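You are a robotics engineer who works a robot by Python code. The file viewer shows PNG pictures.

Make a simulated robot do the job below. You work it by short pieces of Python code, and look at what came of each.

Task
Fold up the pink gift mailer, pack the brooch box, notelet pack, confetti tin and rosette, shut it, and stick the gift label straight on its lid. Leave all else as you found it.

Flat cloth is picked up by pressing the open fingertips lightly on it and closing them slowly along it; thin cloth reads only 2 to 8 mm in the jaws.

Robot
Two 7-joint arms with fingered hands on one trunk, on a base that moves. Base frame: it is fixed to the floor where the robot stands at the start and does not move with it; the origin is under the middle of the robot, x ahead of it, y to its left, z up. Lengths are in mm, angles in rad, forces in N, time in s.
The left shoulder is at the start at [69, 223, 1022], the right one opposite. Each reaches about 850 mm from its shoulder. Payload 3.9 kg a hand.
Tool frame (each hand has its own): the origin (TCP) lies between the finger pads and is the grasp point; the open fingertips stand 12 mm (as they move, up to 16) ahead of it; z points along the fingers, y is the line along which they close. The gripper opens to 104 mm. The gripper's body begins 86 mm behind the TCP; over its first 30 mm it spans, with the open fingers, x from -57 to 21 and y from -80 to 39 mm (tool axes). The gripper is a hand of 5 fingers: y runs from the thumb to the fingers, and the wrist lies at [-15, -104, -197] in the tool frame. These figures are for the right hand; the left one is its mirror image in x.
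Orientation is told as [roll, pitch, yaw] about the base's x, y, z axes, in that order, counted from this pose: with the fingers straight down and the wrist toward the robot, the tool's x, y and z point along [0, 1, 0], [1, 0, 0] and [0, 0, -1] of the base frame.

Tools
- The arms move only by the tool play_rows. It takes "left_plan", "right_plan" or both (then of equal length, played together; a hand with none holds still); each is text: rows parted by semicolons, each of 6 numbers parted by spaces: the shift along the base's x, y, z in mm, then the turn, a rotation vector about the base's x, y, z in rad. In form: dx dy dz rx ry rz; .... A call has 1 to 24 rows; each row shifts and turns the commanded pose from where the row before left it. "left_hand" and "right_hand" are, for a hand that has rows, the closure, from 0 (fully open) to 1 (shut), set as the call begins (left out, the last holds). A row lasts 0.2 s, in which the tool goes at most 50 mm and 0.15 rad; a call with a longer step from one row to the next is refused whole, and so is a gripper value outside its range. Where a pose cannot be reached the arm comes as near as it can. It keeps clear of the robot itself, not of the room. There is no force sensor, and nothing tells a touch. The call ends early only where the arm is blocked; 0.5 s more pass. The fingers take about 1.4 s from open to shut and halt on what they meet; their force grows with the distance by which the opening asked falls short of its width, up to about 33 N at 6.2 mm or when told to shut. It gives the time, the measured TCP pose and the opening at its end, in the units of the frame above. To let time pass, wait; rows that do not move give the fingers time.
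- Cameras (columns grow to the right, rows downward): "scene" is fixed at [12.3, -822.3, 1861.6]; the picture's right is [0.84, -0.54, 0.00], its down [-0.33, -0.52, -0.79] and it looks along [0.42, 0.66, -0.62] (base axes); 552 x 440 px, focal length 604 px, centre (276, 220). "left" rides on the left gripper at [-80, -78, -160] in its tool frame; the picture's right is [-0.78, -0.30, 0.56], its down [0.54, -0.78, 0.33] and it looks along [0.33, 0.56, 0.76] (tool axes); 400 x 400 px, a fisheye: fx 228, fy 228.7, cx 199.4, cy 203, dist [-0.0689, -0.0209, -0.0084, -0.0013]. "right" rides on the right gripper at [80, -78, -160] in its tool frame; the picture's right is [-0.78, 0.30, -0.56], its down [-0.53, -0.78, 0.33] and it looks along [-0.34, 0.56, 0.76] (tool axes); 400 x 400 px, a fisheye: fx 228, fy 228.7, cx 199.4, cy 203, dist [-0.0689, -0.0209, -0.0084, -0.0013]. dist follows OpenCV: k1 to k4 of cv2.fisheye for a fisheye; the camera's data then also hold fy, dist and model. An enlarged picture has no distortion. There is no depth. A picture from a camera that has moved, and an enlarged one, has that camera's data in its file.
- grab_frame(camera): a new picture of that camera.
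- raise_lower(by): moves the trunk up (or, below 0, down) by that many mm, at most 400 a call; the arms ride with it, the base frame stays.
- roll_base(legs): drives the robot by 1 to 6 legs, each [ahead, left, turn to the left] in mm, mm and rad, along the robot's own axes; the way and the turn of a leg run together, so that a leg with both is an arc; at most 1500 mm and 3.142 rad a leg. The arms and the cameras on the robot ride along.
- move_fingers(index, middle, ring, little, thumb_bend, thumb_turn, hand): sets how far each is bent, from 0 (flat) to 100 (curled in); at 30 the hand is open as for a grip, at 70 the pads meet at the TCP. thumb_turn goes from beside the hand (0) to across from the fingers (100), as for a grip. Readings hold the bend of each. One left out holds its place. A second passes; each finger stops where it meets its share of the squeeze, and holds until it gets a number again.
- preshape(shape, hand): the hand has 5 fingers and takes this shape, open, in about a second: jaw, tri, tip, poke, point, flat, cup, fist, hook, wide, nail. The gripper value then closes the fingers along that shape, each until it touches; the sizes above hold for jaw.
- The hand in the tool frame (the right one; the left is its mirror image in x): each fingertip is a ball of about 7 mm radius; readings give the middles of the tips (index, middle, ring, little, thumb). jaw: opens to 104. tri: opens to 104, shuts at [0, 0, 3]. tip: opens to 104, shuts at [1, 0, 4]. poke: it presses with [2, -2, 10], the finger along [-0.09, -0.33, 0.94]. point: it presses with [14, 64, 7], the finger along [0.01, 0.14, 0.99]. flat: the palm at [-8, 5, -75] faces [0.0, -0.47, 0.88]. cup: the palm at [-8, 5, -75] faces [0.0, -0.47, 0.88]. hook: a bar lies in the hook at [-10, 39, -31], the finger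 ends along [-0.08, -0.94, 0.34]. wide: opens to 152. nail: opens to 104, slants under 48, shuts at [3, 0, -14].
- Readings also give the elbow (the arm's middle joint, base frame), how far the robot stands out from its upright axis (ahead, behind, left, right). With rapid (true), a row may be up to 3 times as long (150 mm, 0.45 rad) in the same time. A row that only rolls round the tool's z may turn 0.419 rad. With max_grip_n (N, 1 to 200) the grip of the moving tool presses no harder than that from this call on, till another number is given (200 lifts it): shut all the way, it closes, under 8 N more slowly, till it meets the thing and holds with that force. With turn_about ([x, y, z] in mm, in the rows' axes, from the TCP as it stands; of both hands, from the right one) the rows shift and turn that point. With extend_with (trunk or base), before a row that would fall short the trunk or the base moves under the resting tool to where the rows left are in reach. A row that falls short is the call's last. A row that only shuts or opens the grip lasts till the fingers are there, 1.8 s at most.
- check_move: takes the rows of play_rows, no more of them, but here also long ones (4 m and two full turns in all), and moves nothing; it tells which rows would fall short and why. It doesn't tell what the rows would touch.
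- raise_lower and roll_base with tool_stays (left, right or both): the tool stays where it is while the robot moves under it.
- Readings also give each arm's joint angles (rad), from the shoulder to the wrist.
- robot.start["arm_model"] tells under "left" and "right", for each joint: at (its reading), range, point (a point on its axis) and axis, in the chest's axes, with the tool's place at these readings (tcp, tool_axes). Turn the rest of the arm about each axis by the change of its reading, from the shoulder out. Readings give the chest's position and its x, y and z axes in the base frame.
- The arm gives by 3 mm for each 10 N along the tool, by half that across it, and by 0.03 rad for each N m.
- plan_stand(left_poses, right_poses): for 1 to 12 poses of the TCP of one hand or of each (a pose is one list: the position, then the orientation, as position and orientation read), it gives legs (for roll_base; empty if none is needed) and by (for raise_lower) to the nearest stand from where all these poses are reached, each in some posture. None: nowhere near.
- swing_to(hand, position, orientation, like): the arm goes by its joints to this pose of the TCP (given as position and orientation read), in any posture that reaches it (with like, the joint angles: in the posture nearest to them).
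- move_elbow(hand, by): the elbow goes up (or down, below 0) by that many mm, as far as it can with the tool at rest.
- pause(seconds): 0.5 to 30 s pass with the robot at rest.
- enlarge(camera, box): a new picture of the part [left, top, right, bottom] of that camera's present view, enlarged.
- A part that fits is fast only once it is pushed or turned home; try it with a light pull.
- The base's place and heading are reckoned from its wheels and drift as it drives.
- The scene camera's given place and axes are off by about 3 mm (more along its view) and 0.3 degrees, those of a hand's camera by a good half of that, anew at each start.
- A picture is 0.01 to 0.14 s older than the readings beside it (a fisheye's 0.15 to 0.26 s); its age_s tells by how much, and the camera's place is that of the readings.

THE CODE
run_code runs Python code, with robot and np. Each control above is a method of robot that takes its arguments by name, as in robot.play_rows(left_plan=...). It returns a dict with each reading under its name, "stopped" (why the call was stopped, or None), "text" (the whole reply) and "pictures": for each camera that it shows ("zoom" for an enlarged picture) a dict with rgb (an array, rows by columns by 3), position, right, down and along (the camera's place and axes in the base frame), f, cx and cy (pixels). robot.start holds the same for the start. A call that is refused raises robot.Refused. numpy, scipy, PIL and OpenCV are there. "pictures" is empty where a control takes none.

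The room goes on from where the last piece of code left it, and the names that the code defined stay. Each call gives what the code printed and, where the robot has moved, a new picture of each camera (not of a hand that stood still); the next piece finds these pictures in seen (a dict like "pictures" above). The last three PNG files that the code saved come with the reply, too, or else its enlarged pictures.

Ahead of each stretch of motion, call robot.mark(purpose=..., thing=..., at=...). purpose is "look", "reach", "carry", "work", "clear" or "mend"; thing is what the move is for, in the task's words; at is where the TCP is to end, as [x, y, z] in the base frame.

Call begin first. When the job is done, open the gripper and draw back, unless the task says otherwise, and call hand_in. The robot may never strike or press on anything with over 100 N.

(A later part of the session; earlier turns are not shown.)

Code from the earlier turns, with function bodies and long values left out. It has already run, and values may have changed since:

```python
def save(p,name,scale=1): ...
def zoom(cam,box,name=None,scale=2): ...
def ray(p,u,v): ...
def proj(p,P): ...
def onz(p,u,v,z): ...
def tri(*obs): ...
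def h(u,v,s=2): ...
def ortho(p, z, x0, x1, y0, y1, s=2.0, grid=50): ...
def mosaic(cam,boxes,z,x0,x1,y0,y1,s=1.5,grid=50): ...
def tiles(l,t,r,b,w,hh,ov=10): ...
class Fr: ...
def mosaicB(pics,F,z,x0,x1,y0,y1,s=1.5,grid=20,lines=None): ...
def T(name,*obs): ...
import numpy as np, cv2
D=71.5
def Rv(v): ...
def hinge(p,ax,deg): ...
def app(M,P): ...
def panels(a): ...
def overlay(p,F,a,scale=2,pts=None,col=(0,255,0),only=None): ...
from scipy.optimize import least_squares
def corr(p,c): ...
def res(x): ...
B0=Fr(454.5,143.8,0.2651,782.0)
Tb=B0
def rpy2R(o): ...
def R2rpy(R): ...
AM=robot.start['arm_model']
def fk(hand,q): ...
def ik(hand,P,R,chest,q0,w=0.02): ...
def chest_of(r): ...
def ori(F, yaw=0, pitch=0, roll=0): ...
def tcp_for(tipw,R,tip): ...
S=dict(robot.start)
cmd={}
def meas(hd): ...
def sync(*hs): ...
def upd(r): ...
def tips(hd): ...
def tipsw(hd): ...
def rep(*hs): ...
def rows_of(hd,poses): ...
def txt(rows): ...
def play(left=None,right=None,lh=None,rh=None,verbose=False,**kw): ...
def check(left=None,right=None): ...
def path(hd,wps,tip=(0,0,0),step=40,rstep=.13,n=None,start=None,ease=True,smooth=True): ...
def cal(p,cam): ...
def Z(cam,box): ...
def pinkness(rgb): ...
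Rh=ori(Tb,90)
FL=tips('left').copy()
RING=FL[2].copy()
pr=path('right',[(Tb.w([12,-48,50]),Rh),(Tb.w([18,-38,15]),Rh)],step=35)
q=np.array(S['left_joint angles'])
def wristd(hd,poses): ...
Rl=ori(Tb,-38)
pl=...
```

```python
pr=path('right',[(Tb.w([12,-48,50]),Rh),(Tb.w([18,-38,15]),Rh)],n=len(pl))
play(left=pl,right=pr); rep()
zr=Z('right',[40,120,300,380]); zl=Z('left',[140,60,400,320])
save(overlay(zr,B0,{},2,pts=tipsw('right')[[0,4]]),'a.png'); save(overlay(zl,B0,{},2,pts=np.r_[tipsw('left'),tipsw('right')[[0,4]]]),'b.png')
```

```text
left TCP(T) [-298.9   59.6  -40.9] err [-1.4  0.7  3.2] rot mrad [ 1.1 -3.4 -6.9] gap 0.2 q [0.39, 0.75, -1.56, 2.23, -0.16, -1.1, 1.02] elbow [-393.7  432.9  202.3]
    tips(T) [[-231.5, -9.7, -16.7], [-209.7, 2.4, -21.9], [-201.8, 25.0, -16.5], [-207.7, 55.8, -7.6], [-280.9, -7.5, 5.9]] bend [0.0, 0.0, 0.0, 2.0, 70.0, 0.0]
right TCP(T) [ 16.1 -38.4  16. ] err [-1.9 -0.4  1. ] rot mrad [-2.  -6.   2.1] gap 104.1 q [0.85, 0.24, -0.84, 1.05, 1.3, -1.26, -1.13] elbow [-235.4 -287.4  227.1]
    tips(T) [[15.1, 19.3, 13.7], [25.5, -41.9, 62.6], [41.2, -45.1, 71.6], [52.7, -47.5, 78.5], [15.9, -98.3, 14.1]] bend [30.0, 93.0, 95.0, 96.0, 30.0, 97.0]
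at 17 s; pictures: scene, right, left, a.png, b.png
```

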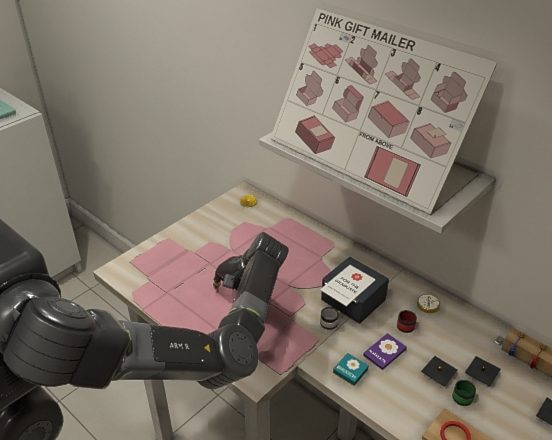

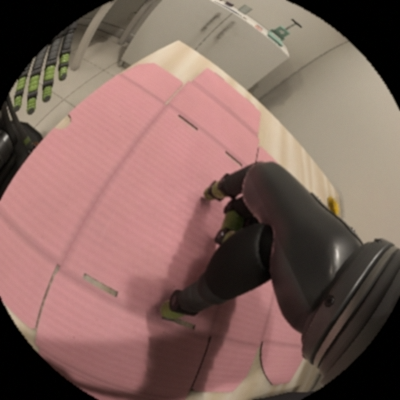

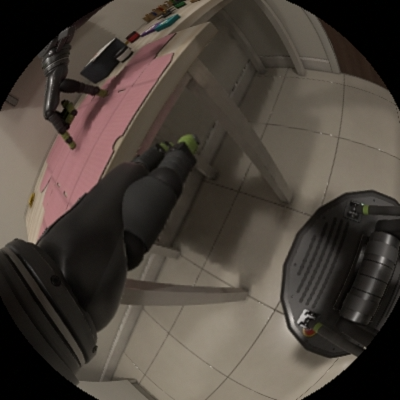

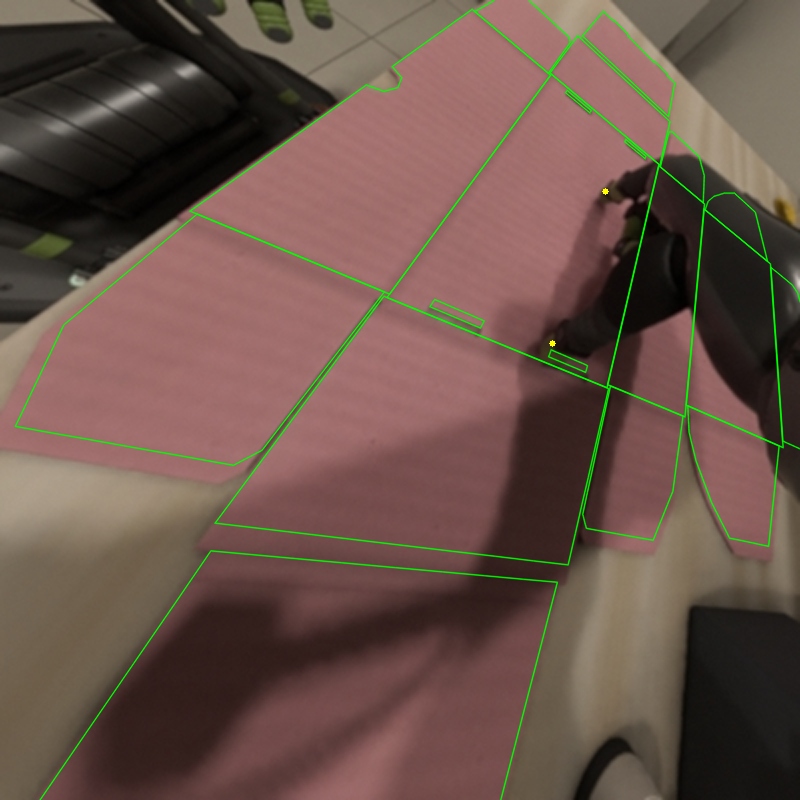

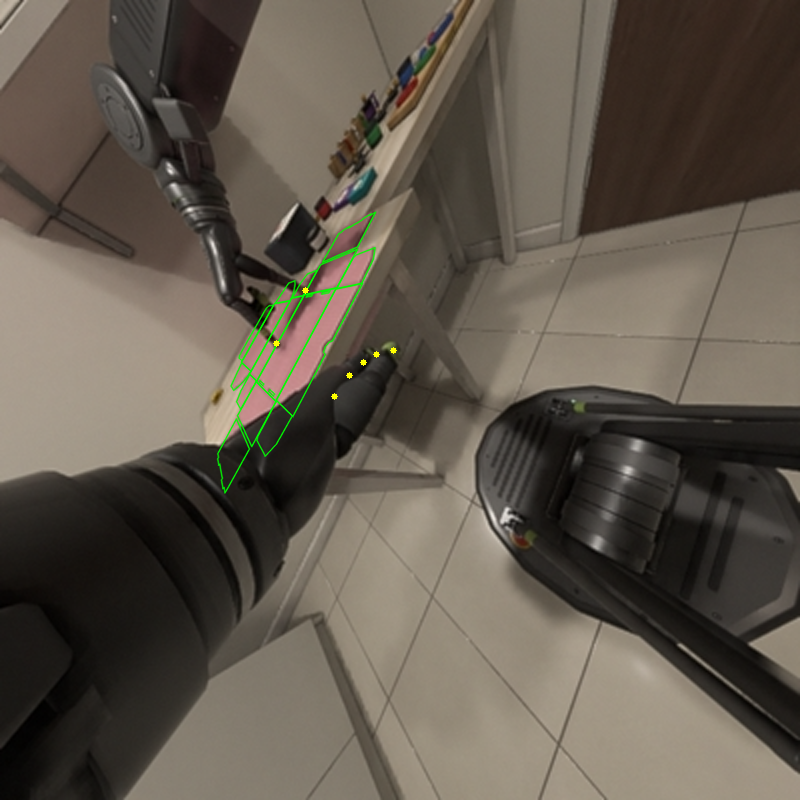

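```python
def view(cam,target,half,size=(1000,800),tile=110,up=(0,0,1)):
    """upright virtual pinhole view from a camera, built from sharp enlargements. half: half-width in mm at the target"""
    raw=robot.grab_frame(camera=cam)['pictures'][cam]; c=cal(raw,cam)
    d=np.array(target,float)-c['position']; dist=np.linalg.norm(d); d/=dist
    rt=np.cross(d,up); rt/=np.linalg.norm(rt); dn=np.cross(d,rt)
    Wd,Hh=size; V=dict(position=c['position'],right=rt,down=dn,along=d,f=Wd/2*dist/half,cx=Wd/2,cy=Hh/2)
    xx,yy=np.meshgrid((np.arange(Wd)+.5-Wd/2)/V['f'],(np.arange(Hh)+.5-Hh/2)/V['f'])
    P=c['position']+100*(xx[...,None]*rt+yy[...,None]*dn+d)
    uv=proj(c,P).astype(np.float32); hh,ww=raw['rgb'].shape[:2]
    fish=cam!='scene'; o=0 if fish else .5
    out=cv2.remap(np.ascontiguousarray(raw['rgb']),uv[...,0]-o,uv[...,1]-o,cv2.INTER_CUBIC)
    ok=(uv[...,0]>0)&(uv[...,0]<ww)&(uv[...,1]>0)&(uv[...,1]<hh)
    if fish: ok&=np.hypot(uv[...,0]-199,uv[...,1]-203)<215
    if ok.any():
        l,t=uv[ok].min(0); r_,b=uv[ok].max(0); l=max(0,l-2);t=max(0,t-2);r_=min(ww,r_+2);b=min(hh,b+2)
        tw=min(tile if fish else tile*1.25,max(r_-l,66)); th=min(tile,max(b-t,66))
        l=min(l,ww-tw); t=min(t,hh-th); r_=max(r_,l+tw); b=max(b,t+th)
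        acc=np.zeros((Hh,Wd,3)); wt=np.zeros((Hh,Wd))
        for bx in tiles(l,t,r_,b,tw,th,14):
            m0=ok&(uv[...,0]>bx[0])&(uv[...,0]<bx[2])&(uv[...,1]>bx[1])&(uv[...,1]<bx[3])
            if m0.sum()<200: continue
            try: p=Z(cam,bx)
            except robot.Refused: continue
            q=proj(p,P).astype(np.float32); h2,w2=p['rgb'].shape[:2]
            w_=np.clip(np.minimum(np.minimum(q[...,0],w2-q[...,0]),np.minimum(q[...,1],h2-q[...,1]))-2,0,40)*(p['f']/500)**3
            im=cv2.remap(np.ascontiguousarray(p['rgb']),q[...,0]-.5,q[...,1]-.5,cv2.INTER_CUBIC)
            acc+=im*w_[...,None]; wt+=w_
        m=wt>0; out[m]=np.clip(acc[m]/wt[m][:,None],0,255).astype(np.uint8)
    V['rgb']=out; return V
def silfit(pics,F0,a,names=None,freez=True,search=14,iters=4):
    x=np.array([F0.o[0],F0.o[1],F0.a,F0.o[2]]); pn=panels(a)
    smp=[]
    for k,P in pn.items():
        if k.startswith('slot') or (names and k not in names): continue
        for i in range(len(P)):
            A,Bq=P[i],P[(i+1)%len(P)]; L=np.linalg.norm(Bq-A)
            if L<35: continue
            for t in np.arange(6,L-5,6): smp.append((A+(Bq-A)*t/L,(Bq-A)/L))
    sp=np.array([s[0] for s in smp]); sd=np.array([s[1] for s in smp])
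    pk=[cv2.GaussianBlur(pinkness(p['rgb'])[0].astype(np.float32),(0,0),1) for p in pics]; br=[pinkness(p['rgb'])[1].astype(np.float32) for p in pics]
    for it in range(iters):
        F=Fr(*x); obs=[]
        for p,k_,b_ in zip(pics,pk,br):
            uv=proj(p,F.w(sp)); tg=proj(p,F.w(sp+sd))-uv; nn=np.stack([-tg[:,1],tg[:,0]],1); nn/=np.linalg.norm(nn,axis=1)[:,None]+1e-9
            ts=np.arange(-search,search+.1,.5); Q=(uv[:,None]+ts[None,:,None]*nn[:,None]-.5).astype(np.float32)
            val=cv2.remap(k_,Q[...,0],Q[...,1],cv2.INTER_LINEAR); bv=cv2.remap(b_,Q[...,0],Q[...,1],cv2.INTER_LINEAR)
            for j in range(len(sp)):
                e0,e1=val[j,:4].mean(),val[j,-4:].mean()
                if max(e0,e1)<.11 or min(e0,e1)>.045 or min(bv[j,:4].mean(),bv[j,-4:].mean())<60: continue
                c=np.where(np.diff(np.sign(val[j]-(e0+e1)/2))!=0)[0]
                if len(c)==1: obs.append((p,j,uv[j]+(ts[c[0]]+.25)*nn[j],nn[j]))
        def f(y):
            G=Fr(y[0],y[1],y[2],y[3] if freez else F0.o[2]); return np.array([(proj(p,G.w(sp[j]))-q)@n_ for p,j,q,n_ in obs])
        s=least_squares(f,x,loss='soft_l1',x_scale=[1,1,.005,1]); x=s.x
        if not freez: x[3]=F0.o[2]
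    print('silfit n',len(obs),'rms px',np.sqrt(np.mean(s.fun**2)).round(2),'T',Tb.l([x[0],x[1],x[3]]),'yaw',round(np.degrees(x[2]-Tb.a),2)); return Fr(*x)
vr=view('right',B0.w([-30,-60,0]),330,up=B0.R[:,0])
Bx=silfit([vr],B0,{},search=20)
save(overlay(vr,Bx,{},1,pts=tipsw('right')[[0,4]]),'a.png')
vl=view('left',B0.w([-100,-20,0]),250); save(overlay(vl,Bx,{},1,pts=np.r_[tipsw('left'),tipsw('right')[[0,4]]]),'b.png')
```

```text
silfit n 99 rms px 2.5 T [ 0.9 -5.   2.1] yaw -0.37
at 17 s; pictures: a.png, b.png
```

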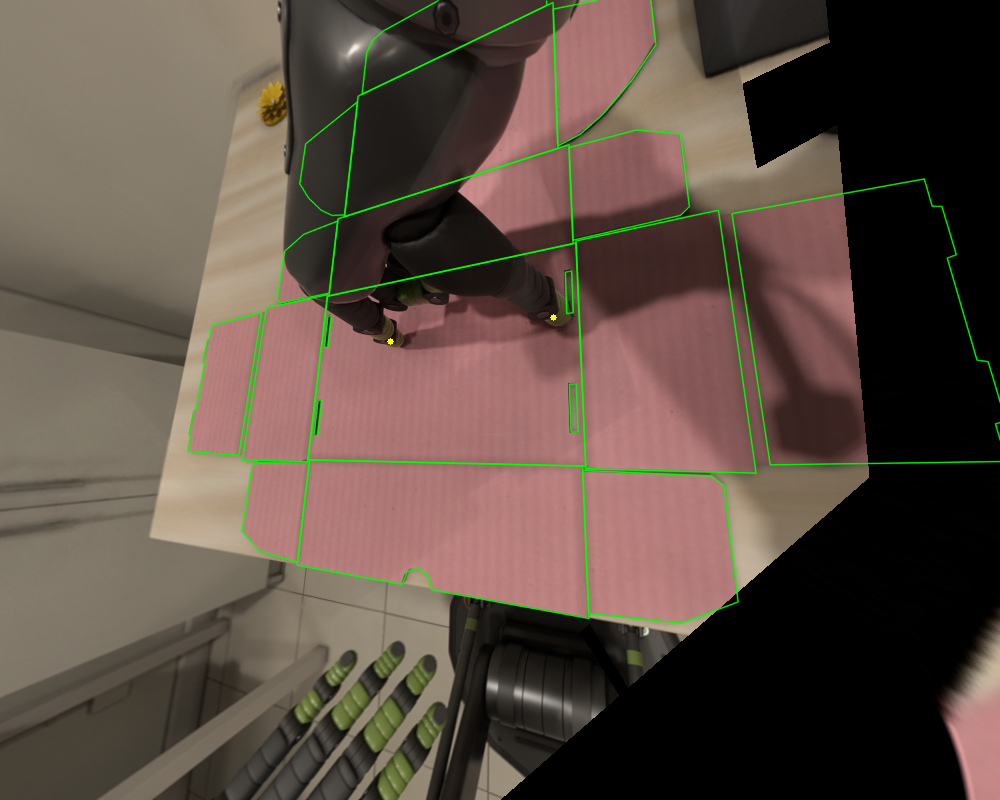

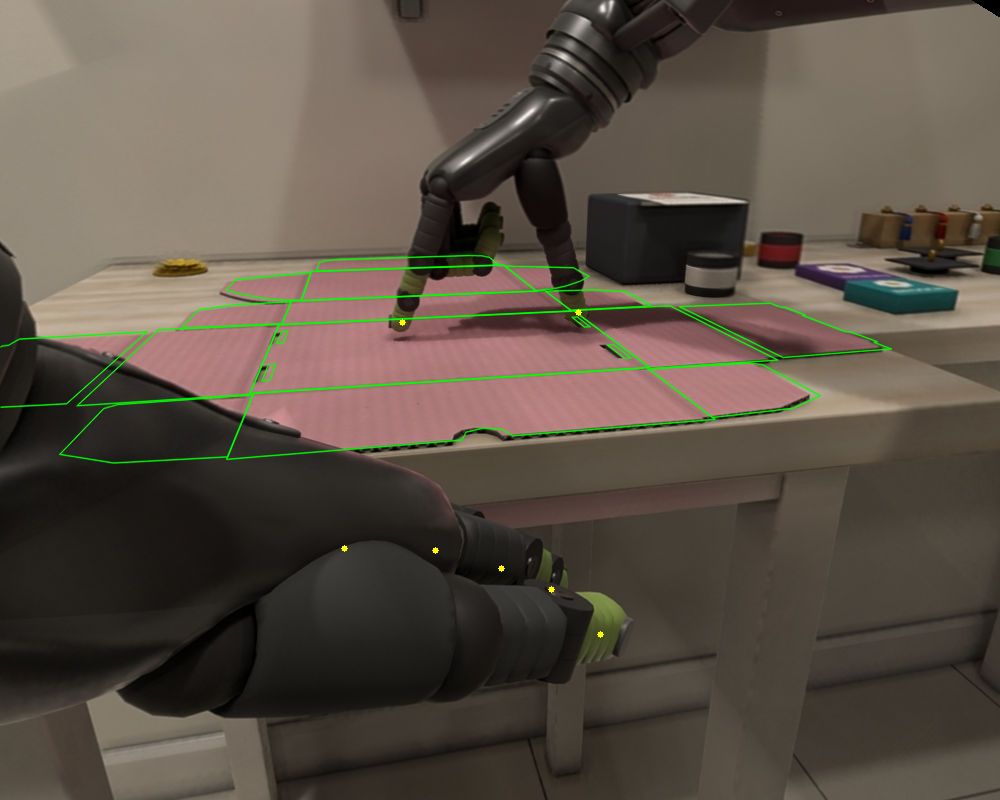

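```python
def shift(hd,d,n=1,frame=None):
    P,R=cmd[hd]; d=(frame or Tb).R@np.array(d,float); return [(P+d*(i+1)/n,R) for i in range(n)]
robot.mark(purpose='work',thing='pink gift mailer',at=list(Tb.w([18,-38,9])))
for dz in (-4,-2,-1.5):
    play(right=shift('right',[0,0,dz])); rep('right')
```

```text
right TCP(T) [ 17.4 -38.7  11.7] err [-0.6 -0.7  0.7] rot mrad [-0.  -4.  -7.9] gap 104.1 q [0.84, 0.24, -0.84, 1.04, 1.29, -1.25, -1.13] elbow [-239.2 -284.5  228.7]
    tips(T) [[16.9, 19.0, 9.5], [26.9, -42.5, 58.2], [42.5, -45.8, 67.2], [53.9, -48.3, 74.1], [16.6, -98.6, 9.7]] bend [30.0, 93.0, 95.0, 96.0, 30.0, 97.0]
right TCP(T) [ 18.5 -37.8   9.7] err [0.5 0.2 0.7] rot mrad [-0.  -4.  -5.9] gap 103.7 q [0.84, 0.24, -0.84, 1.03, 1.29, -1.24, -1.14] elbow [-236.5 -285.2  226.9]
    tips(T) [[20.1, 20.0, 7.3], [28.0, -41.5, 56.2], [43.7, -44.8, 65.2], [55.1, -47.3, 72.1], [17.9, -97.7, 7.7]] bend [30.0, 93.0, 95.0, 96.0, 30.0, 97.0]
right TCP(T) [ 16.1 -39.3   9. ] err [-1.9 -1.3  1.5] rot mrad [-0.  -4.  -5.9] gap 102.3 q [0.84, 0.24, -0.84, 1.03, 1.29, -1.24, -1.14] elbow [-238.7 -282.5  227.2]
    tips(T) [[17.6, 18.5, 6.6], [25.6, -43.0, 55.5], [41.2, -46.3, 64.5], [52.7, -48.8, 71.4], [15.4, -99.2, 7.0]] bend [30.0, 93.0, 95.0, 96.0, 31.0, 97.0]
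at 20 s; pictures: scene, right
```

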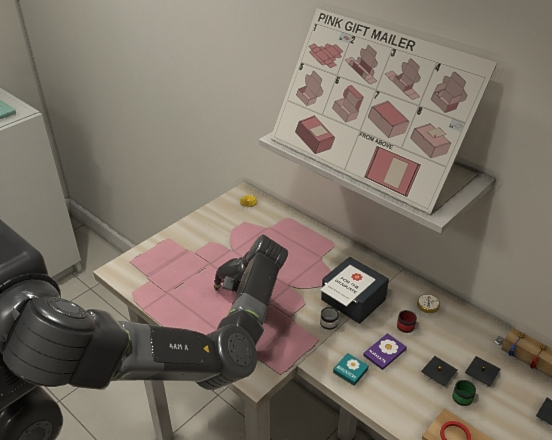

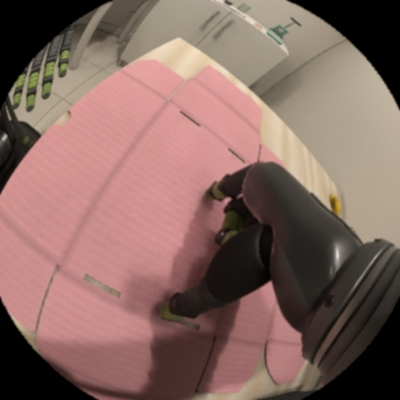

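```python
vl=view('left',Tb.w([18,-38,20]),110); save(vl,'b.png')
robot.mark(purpose='work',thing='pink gift mailer',at=list(Tb.w([-12,-38,8])))
P,R=cmd['right']
play(right=path('right',[(P+Tb.R@[-31,0,-.5],R)],n=4)); rep('right')
vr=view('right',B0.w([-60,-60,0]),330,up=B0.R[:,0])
B=Fr(*Bx.w([-30,0,0])[:2],Bx.a,Bx.o[2]); B=silfit([vr],B,{},search=20)
save(overlay(vr,B,{},1,pts=tipsw('right')[[0,4]]),'a.png')
vl=view('left',B0.w([-130,-20,0]),220); save(overlay(vl,B,{},1,pts=np.r_[tipsw('left'),tipsw('right')[[0,4]]]),'c.png')
```

```text
right TCP(T) [-11.7 -38.1   9. ] err [ 1.3 -0.1  2. ] rot mrad [-1.  -9.  -7.9] gap 99.4 q [0.78, 0.32, -0.87, 1.22, 1.28, -1.22, -1.04] elbow [-253.1 -307.1  215.6]
    tips(T) [[-11.0, 21.0, 7.0], [-2.4, -41.8, 55.6], [13.2, -45.1, 64.6], [24.6, -47.6, 71.6], [-12.4, -98.0, 7.1]] bend [30.0, 93.0, 95.0, 96.0, 33.0, 97.0]
silfit n 101 rms px 3.29 T [-13.   -3.7   2.5] yaw -1.4
at 22 s; pictures: scene, right, b.png, a.png, c.png
```

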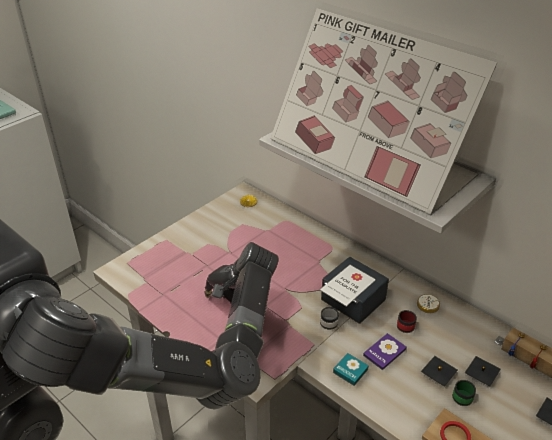

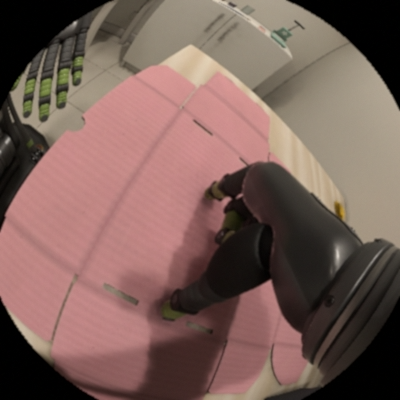

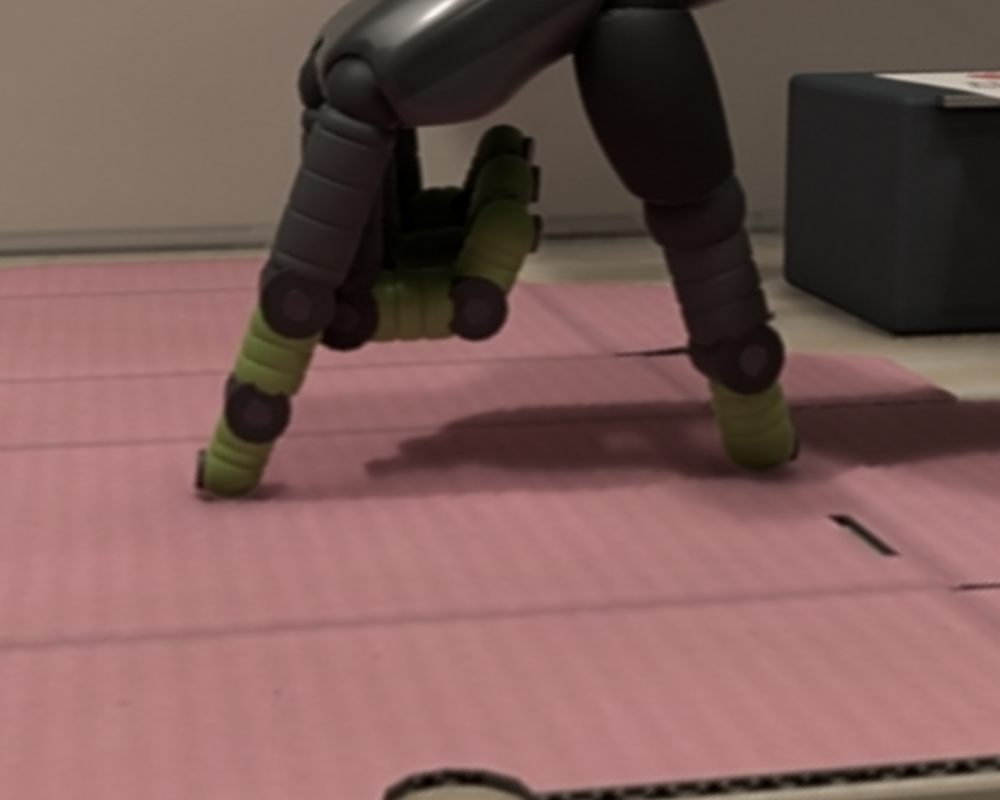

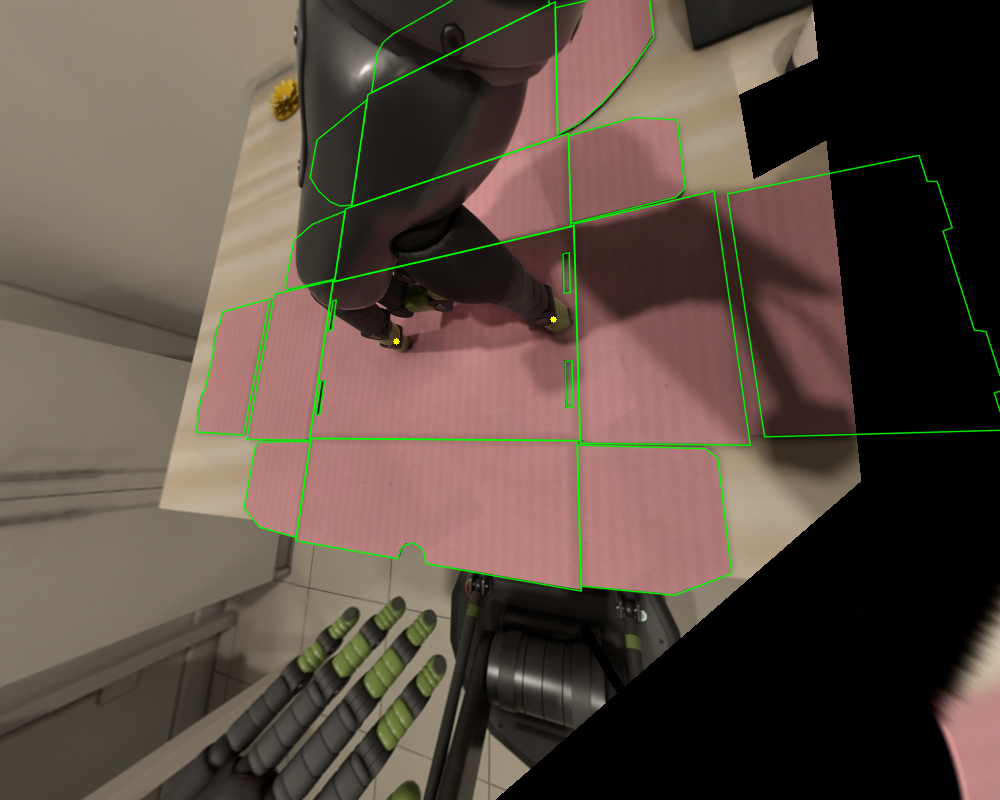

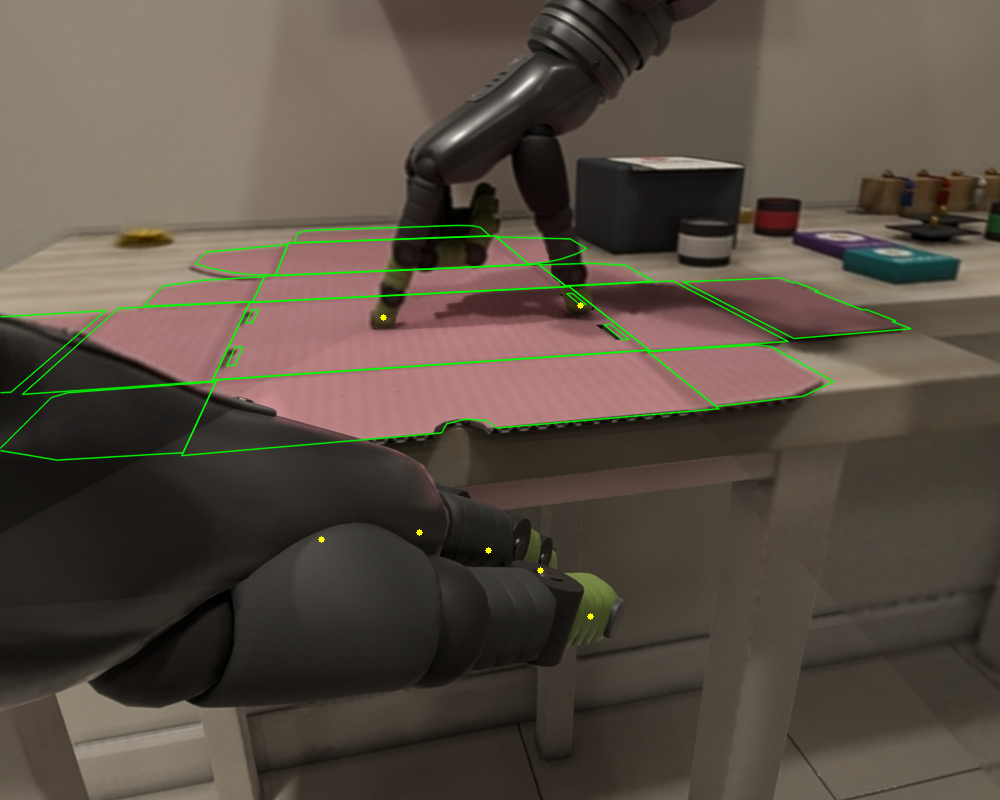

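```python
P,R=cmd['right']
pr=[(P+Tb.R@[0,0,-2.2],R)]*2+[(P+Tb.R@[-d,0,-2.2],R) for d in (4,10,16)]
play(right=pr); rep('right')
vr=view('right',B0.w([-70,-60,0]),330,up=B0.R[:,0])
B=Fr(*B.w([-14,0,0])[:2],B.a,B.o[2]); B=silfit([vr],B,{},search=20)
save(overlay(vr,B,{},1,pts=tipsw('right')[[0,4]]),'a.png')
vl=view('left',B0.w([-130,-20,0]),220); save(overlay(vl,B,{},1,pts=np.r_[tipsw('left'),tipsw('right')[[0,4]]]),'c.png')
```

```text
right TCP(T) [-27.8 -37.5   8.7] err [1.2 0.5 3.9] rot mrad [ -1.1 -11.  -10.9] gap 102.9 q [0.75, 0.35, -0.87, 1.3, 1.26, -1.22, -1.0] elbow [-267.3 -318.   205.1]
    tips(T) [[-26.7, 20.9, 7.1], [-18.7, -41.3, 55.3], [-3.1, -44.6, 64.4], [8.3, -47.2, 71.4], [-28.7, -96.5, 6.7]] bend [30.0, 93.0, 95.0, 96.0, 29.0, 97.0]
silfit n 98 rms px 3.31 T [-18.5  -3.    1.9] yaw -1.32
at 23 s; pictures: scene, right, a.png, c.png
```

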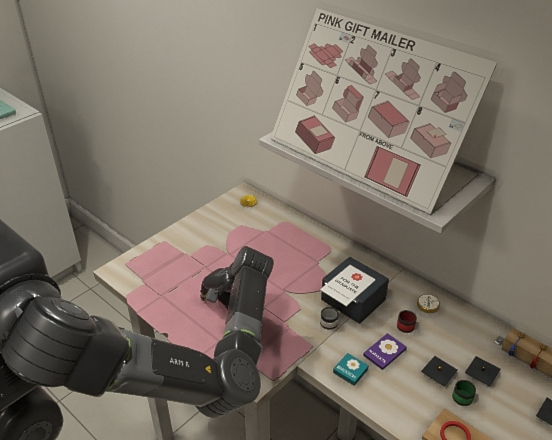

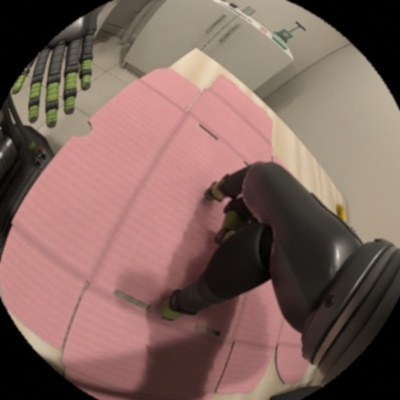

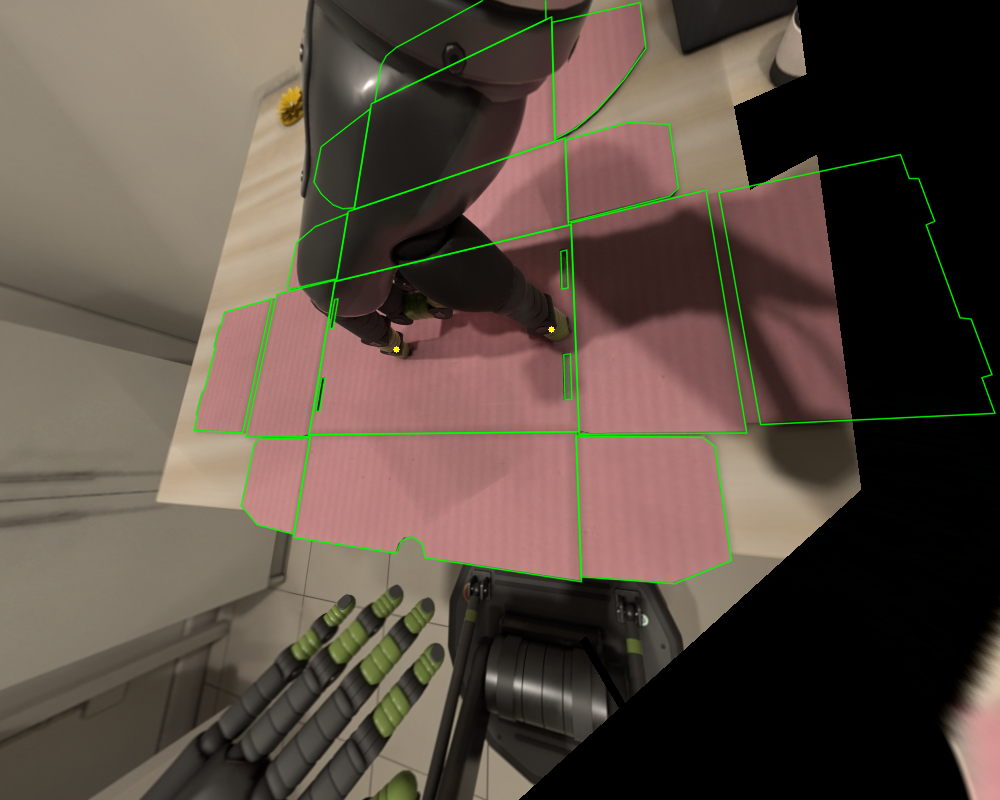

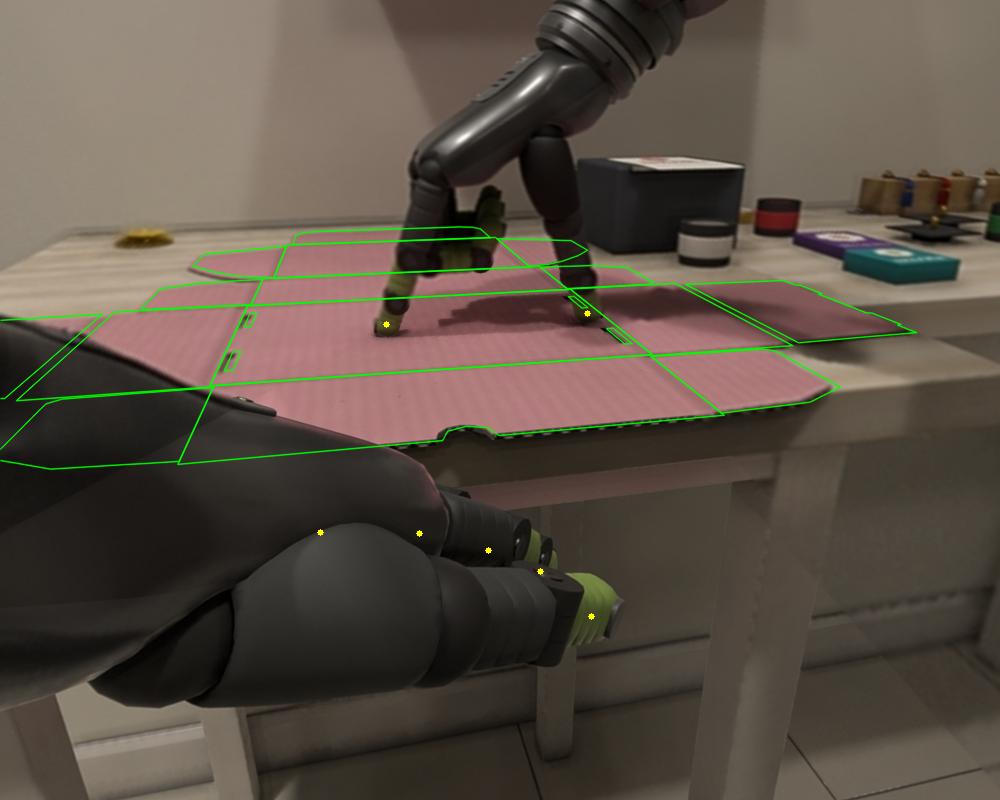

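```python
B=Fr(*Tb.w([-18.5,-2,0])[:2],Tb.a+np.radians(-1.2),783.)
def arcF(th,r=66,v=40,off=8.5):
    t=np.radians(th); return B.w([-D-r*np.cos(t)-off*np.sin(t),v,r*np.sin(t)-off*np.cos(t)])
robot.mark(purpose='work',thing='pink gift mailer front wall',at=list(tcp_for(arcF(115),Rl,RING)))
wp=[(Tb.w([-180,36,-27]),None),(Tb.w([-163,40,-22]),None),(Tb.w([-163,40,6]),None),(arcF(28,69),None)]+[(arcF(t),None) for t in (45,60,75,90,103,115)]
pl=path('left',wp,tip=RING,step=15); print(len(pl),wristd('left',pl)); r=check(left=pl)
if 'every row' in r['text']:
    play(left=pl); rep()
    vr=view('right',B.w([-50,0,30]),200); save(overlay(vr,B,{'front':115},1,pts=tipsw('left')),'a.png')
    vl=view('left',B.w([-50,0,30]),200); save(overlay(vl,B,{'front':115},1,pts=tipsw('left')),'b.png')
```

```text
14 [322, 328, 332, 324, 310, 300, 294, 291, 289, 291, 298, 307, 319, 326]
every row is in reach
left fingertips at the last pose, as now bent (base frame): [[357.0, 122.0, 847.0], [375.0, 139.0, 842.0], [376.0, 163.0, 847.0], [362.0, 193.0, 856.0], [309.0, 111.0, 870.0]]
left TCP(T) [-168.2   73.7   42.7] err [-1.7  0.8  2.4] rot mrad [-2.5  3.3 -6.9] gap 0.2 q [0.75, 0.78, -1.39, 2.2, 0.41, -1.09, 0.81] elbow [-317.3  442.4  252.8]
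    tips(T) [[-100.6, 4.5, 66.7], [-78.8, 16.6, 61.4], [-70.3, 37.4, 71.4], [-76.9, 70.9, 75.3], [-149.8, 6.8, 89.6]] bend [0.0, 0.0, 0.0, 2.0, 70.0, 0.0]
right TCP(T) [-28.4 -37.3   9.4] err [0.6 0.7 4.6] rot mrad [10.  -8.  -9.9] gap 96.9 q [0.74, 0.35, -0.87, 1.3, 1.27, -1.22, -1.0] elbow [-267.3 -318.   205.1]
    tips(T) [[-28.1, 15.9, 5.6], [-19.1, -41.5, 55.9], [-3.5, -45.0, 64.9], [7.9, -47.6, 71.9], [-30.1, -96.1, 6.6]] bend [34.0, 93.0, 95.0, 96.0, 30.0, 97.0]
at 58 s; pictures: scene, right, left, a.png, b.png
```

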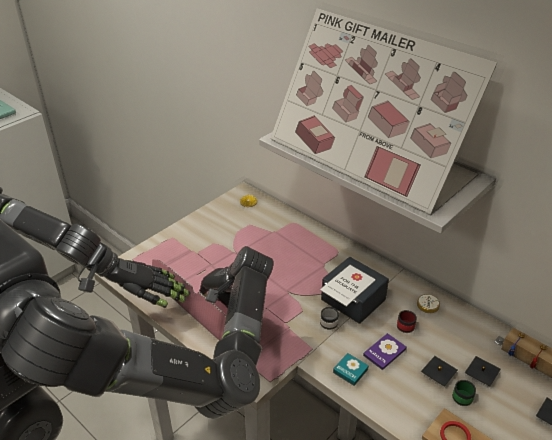

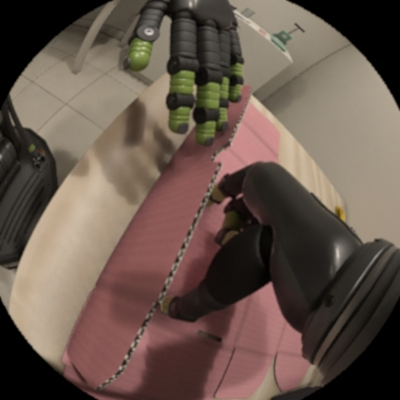

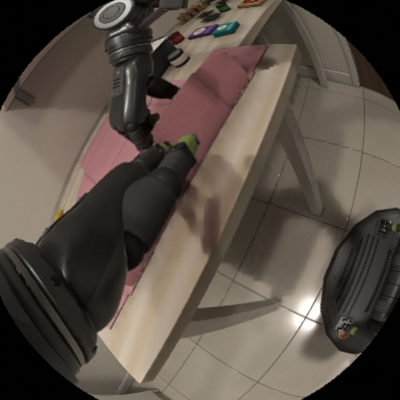

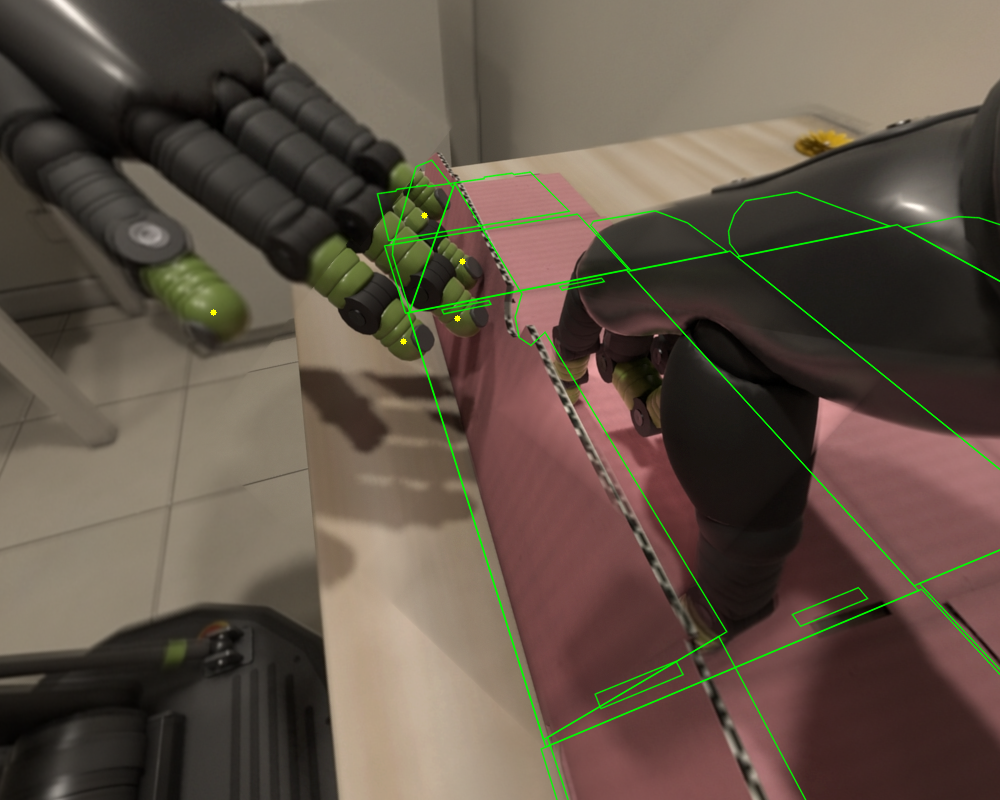

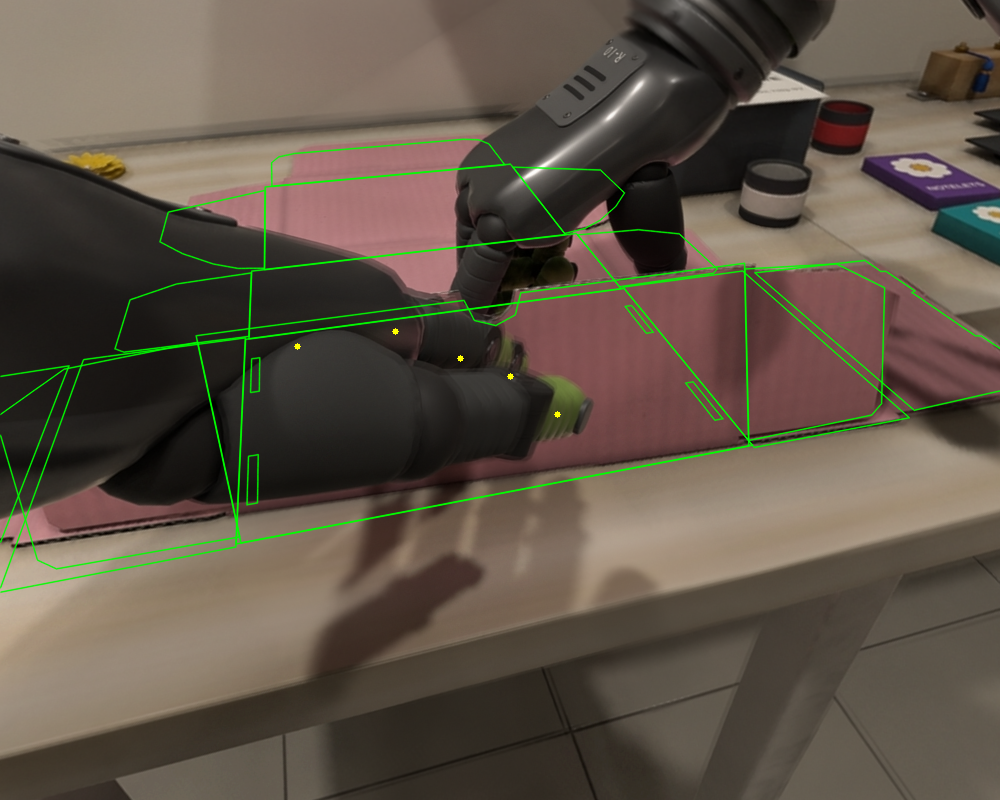

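```python
vs=view('scene',Tb.w([60,0,0]),380)
flat=['base','back','lid','tuck','ebL','ebR','wL','wR','sL','sR','iL','iR']
Bn=Fr(*Tb.w([-10,-5,0])[:2],Tb.a+np.radians(-5),782.)
Bs=silfit([vs],Bn,{},names=flat,freez=False,search=22,iters=6)
save(overlay(vs,Bs,{'front':105},1),'c.png')
Bh=silfit([vr,vl],Fr(Bs.o[0],Bs.o[1],Bs.a,783),{},names=flat,freez=False)
save(overlay(vr,Bh,{'front':105},1),'a.png'); save(overlay(vl,Bh,{'front':105},1),'b.png')
```

```text
silfit n 199 rms px 6.3 T [-8.3 -1.9  0. ] yaw -4.37
silfit n 161 rms px 3.43 T [-10.4  -4.4   1. ] yaw -4.42
at 69 s; pictures: c.png, a.png, b.png
```

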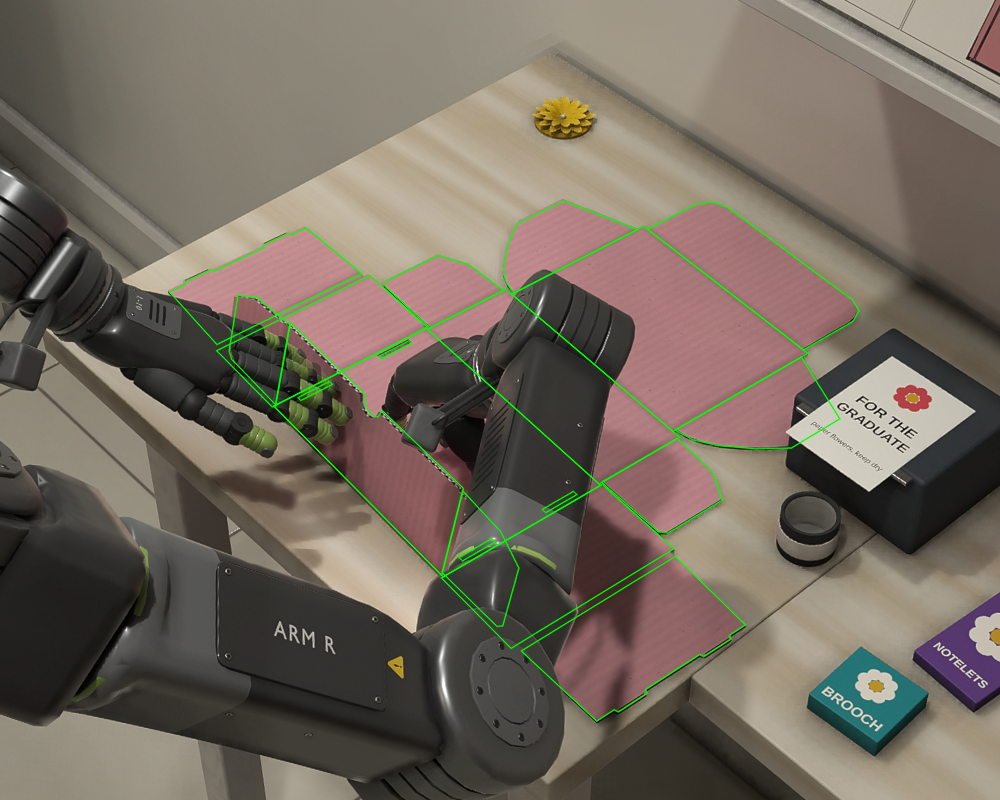

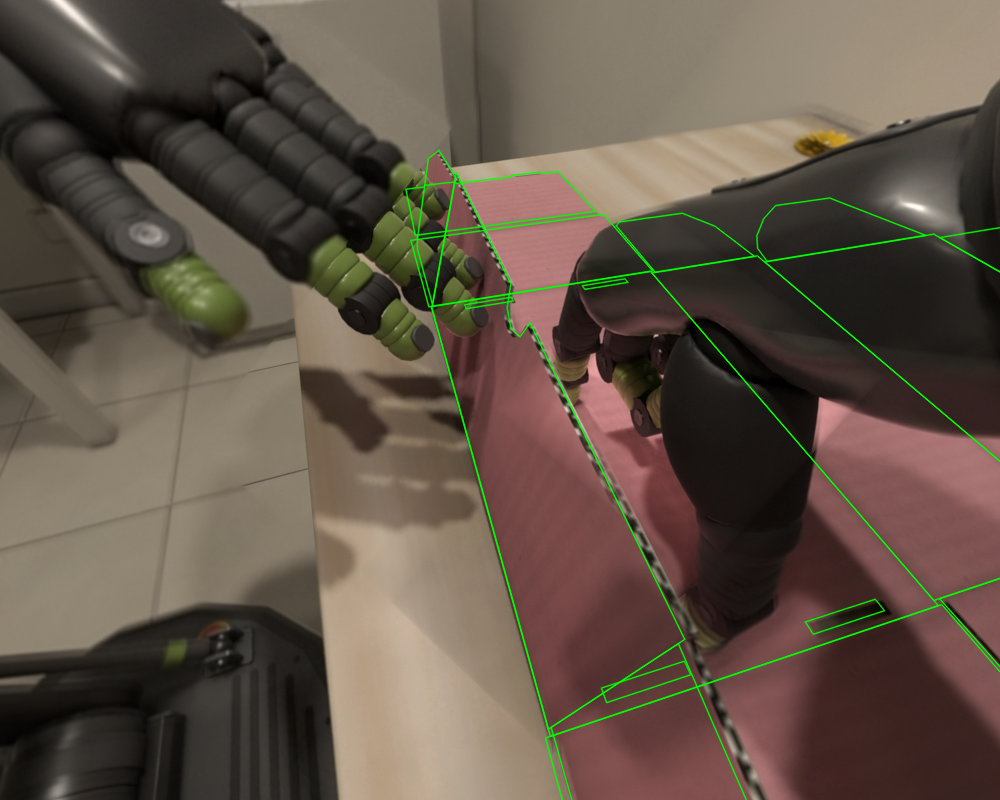

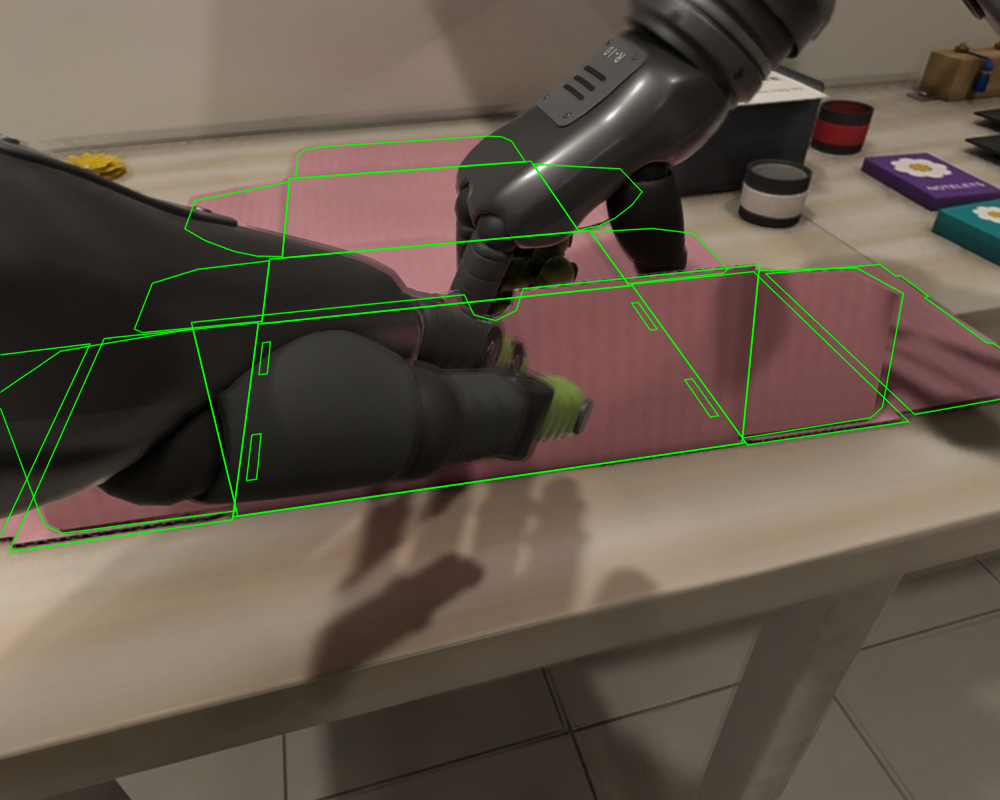

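```python
B=Fr(*Tb.w([-9.5,-3.5,0])[:2],Tb.a+np.radians(-4.4),783.)
robot.mark(purpose='work',thing='pink gift mailer front wall',at=list(tcp_for(arcF(50),Rl,RING)))
pl=path('left',[(arcF(t),None) for t in (90,70,50)],tip=RING,step=20); play(left=pl); rep()
vr=view('right',B.w([-50,0,30]),200); save(overlay(vr,B,{'front':70},1,pts=tipsw('left')),'a.png')
vs=view('scene',Tb.w([-20,0,0]),280); save(overlay(vs,Bs,{'front':70},1),'c.png')
```

```text
left TCP(T) [-226.    79.    23.2] err [-2.  -0.6  1.2] rot mrad [-2.4  1.8  0.1] gap 0.2 q [0.62, 0.83, -1.45, 2.31, 0.2, -1.11, 0.91] elbow [-348.   452.2  241.6]
    tips(T) [[-158.0, 10.2, 47.2], [-136.2, 22.5, 42.0], [-128.8, 44.1, 47.0], [-132.4, 75.5, 58.8], [-207.2, 12.2, 70.1]] bend [0.0, 0.0, 0.0, 0.0, 70.0, 0.0]
right TCP(T) [-29.4 -37.9  10. ] err [-0.4  0.1  5.2] rot mrad [  9.  -11.   -2.9] gap 86.1 q [0.74, 0.35, -0.87, 1.31, 1.27, -1.22, -1.0] elbow [-267.3 -318.   205.1]
    tips(T) [[-28.3, 13.7, 6.8], [-20.2, -42.1, 56.6], [-4.6, -45.4, 65.6], [6.8, -47.9, 72.6], [-32.4, -93.5, 7.7]] bend [35.0, 93.0, 95.0, 96.0, 38.0, 98.0]
at 93 s; pictures: scene, left, a.png, c.png
```

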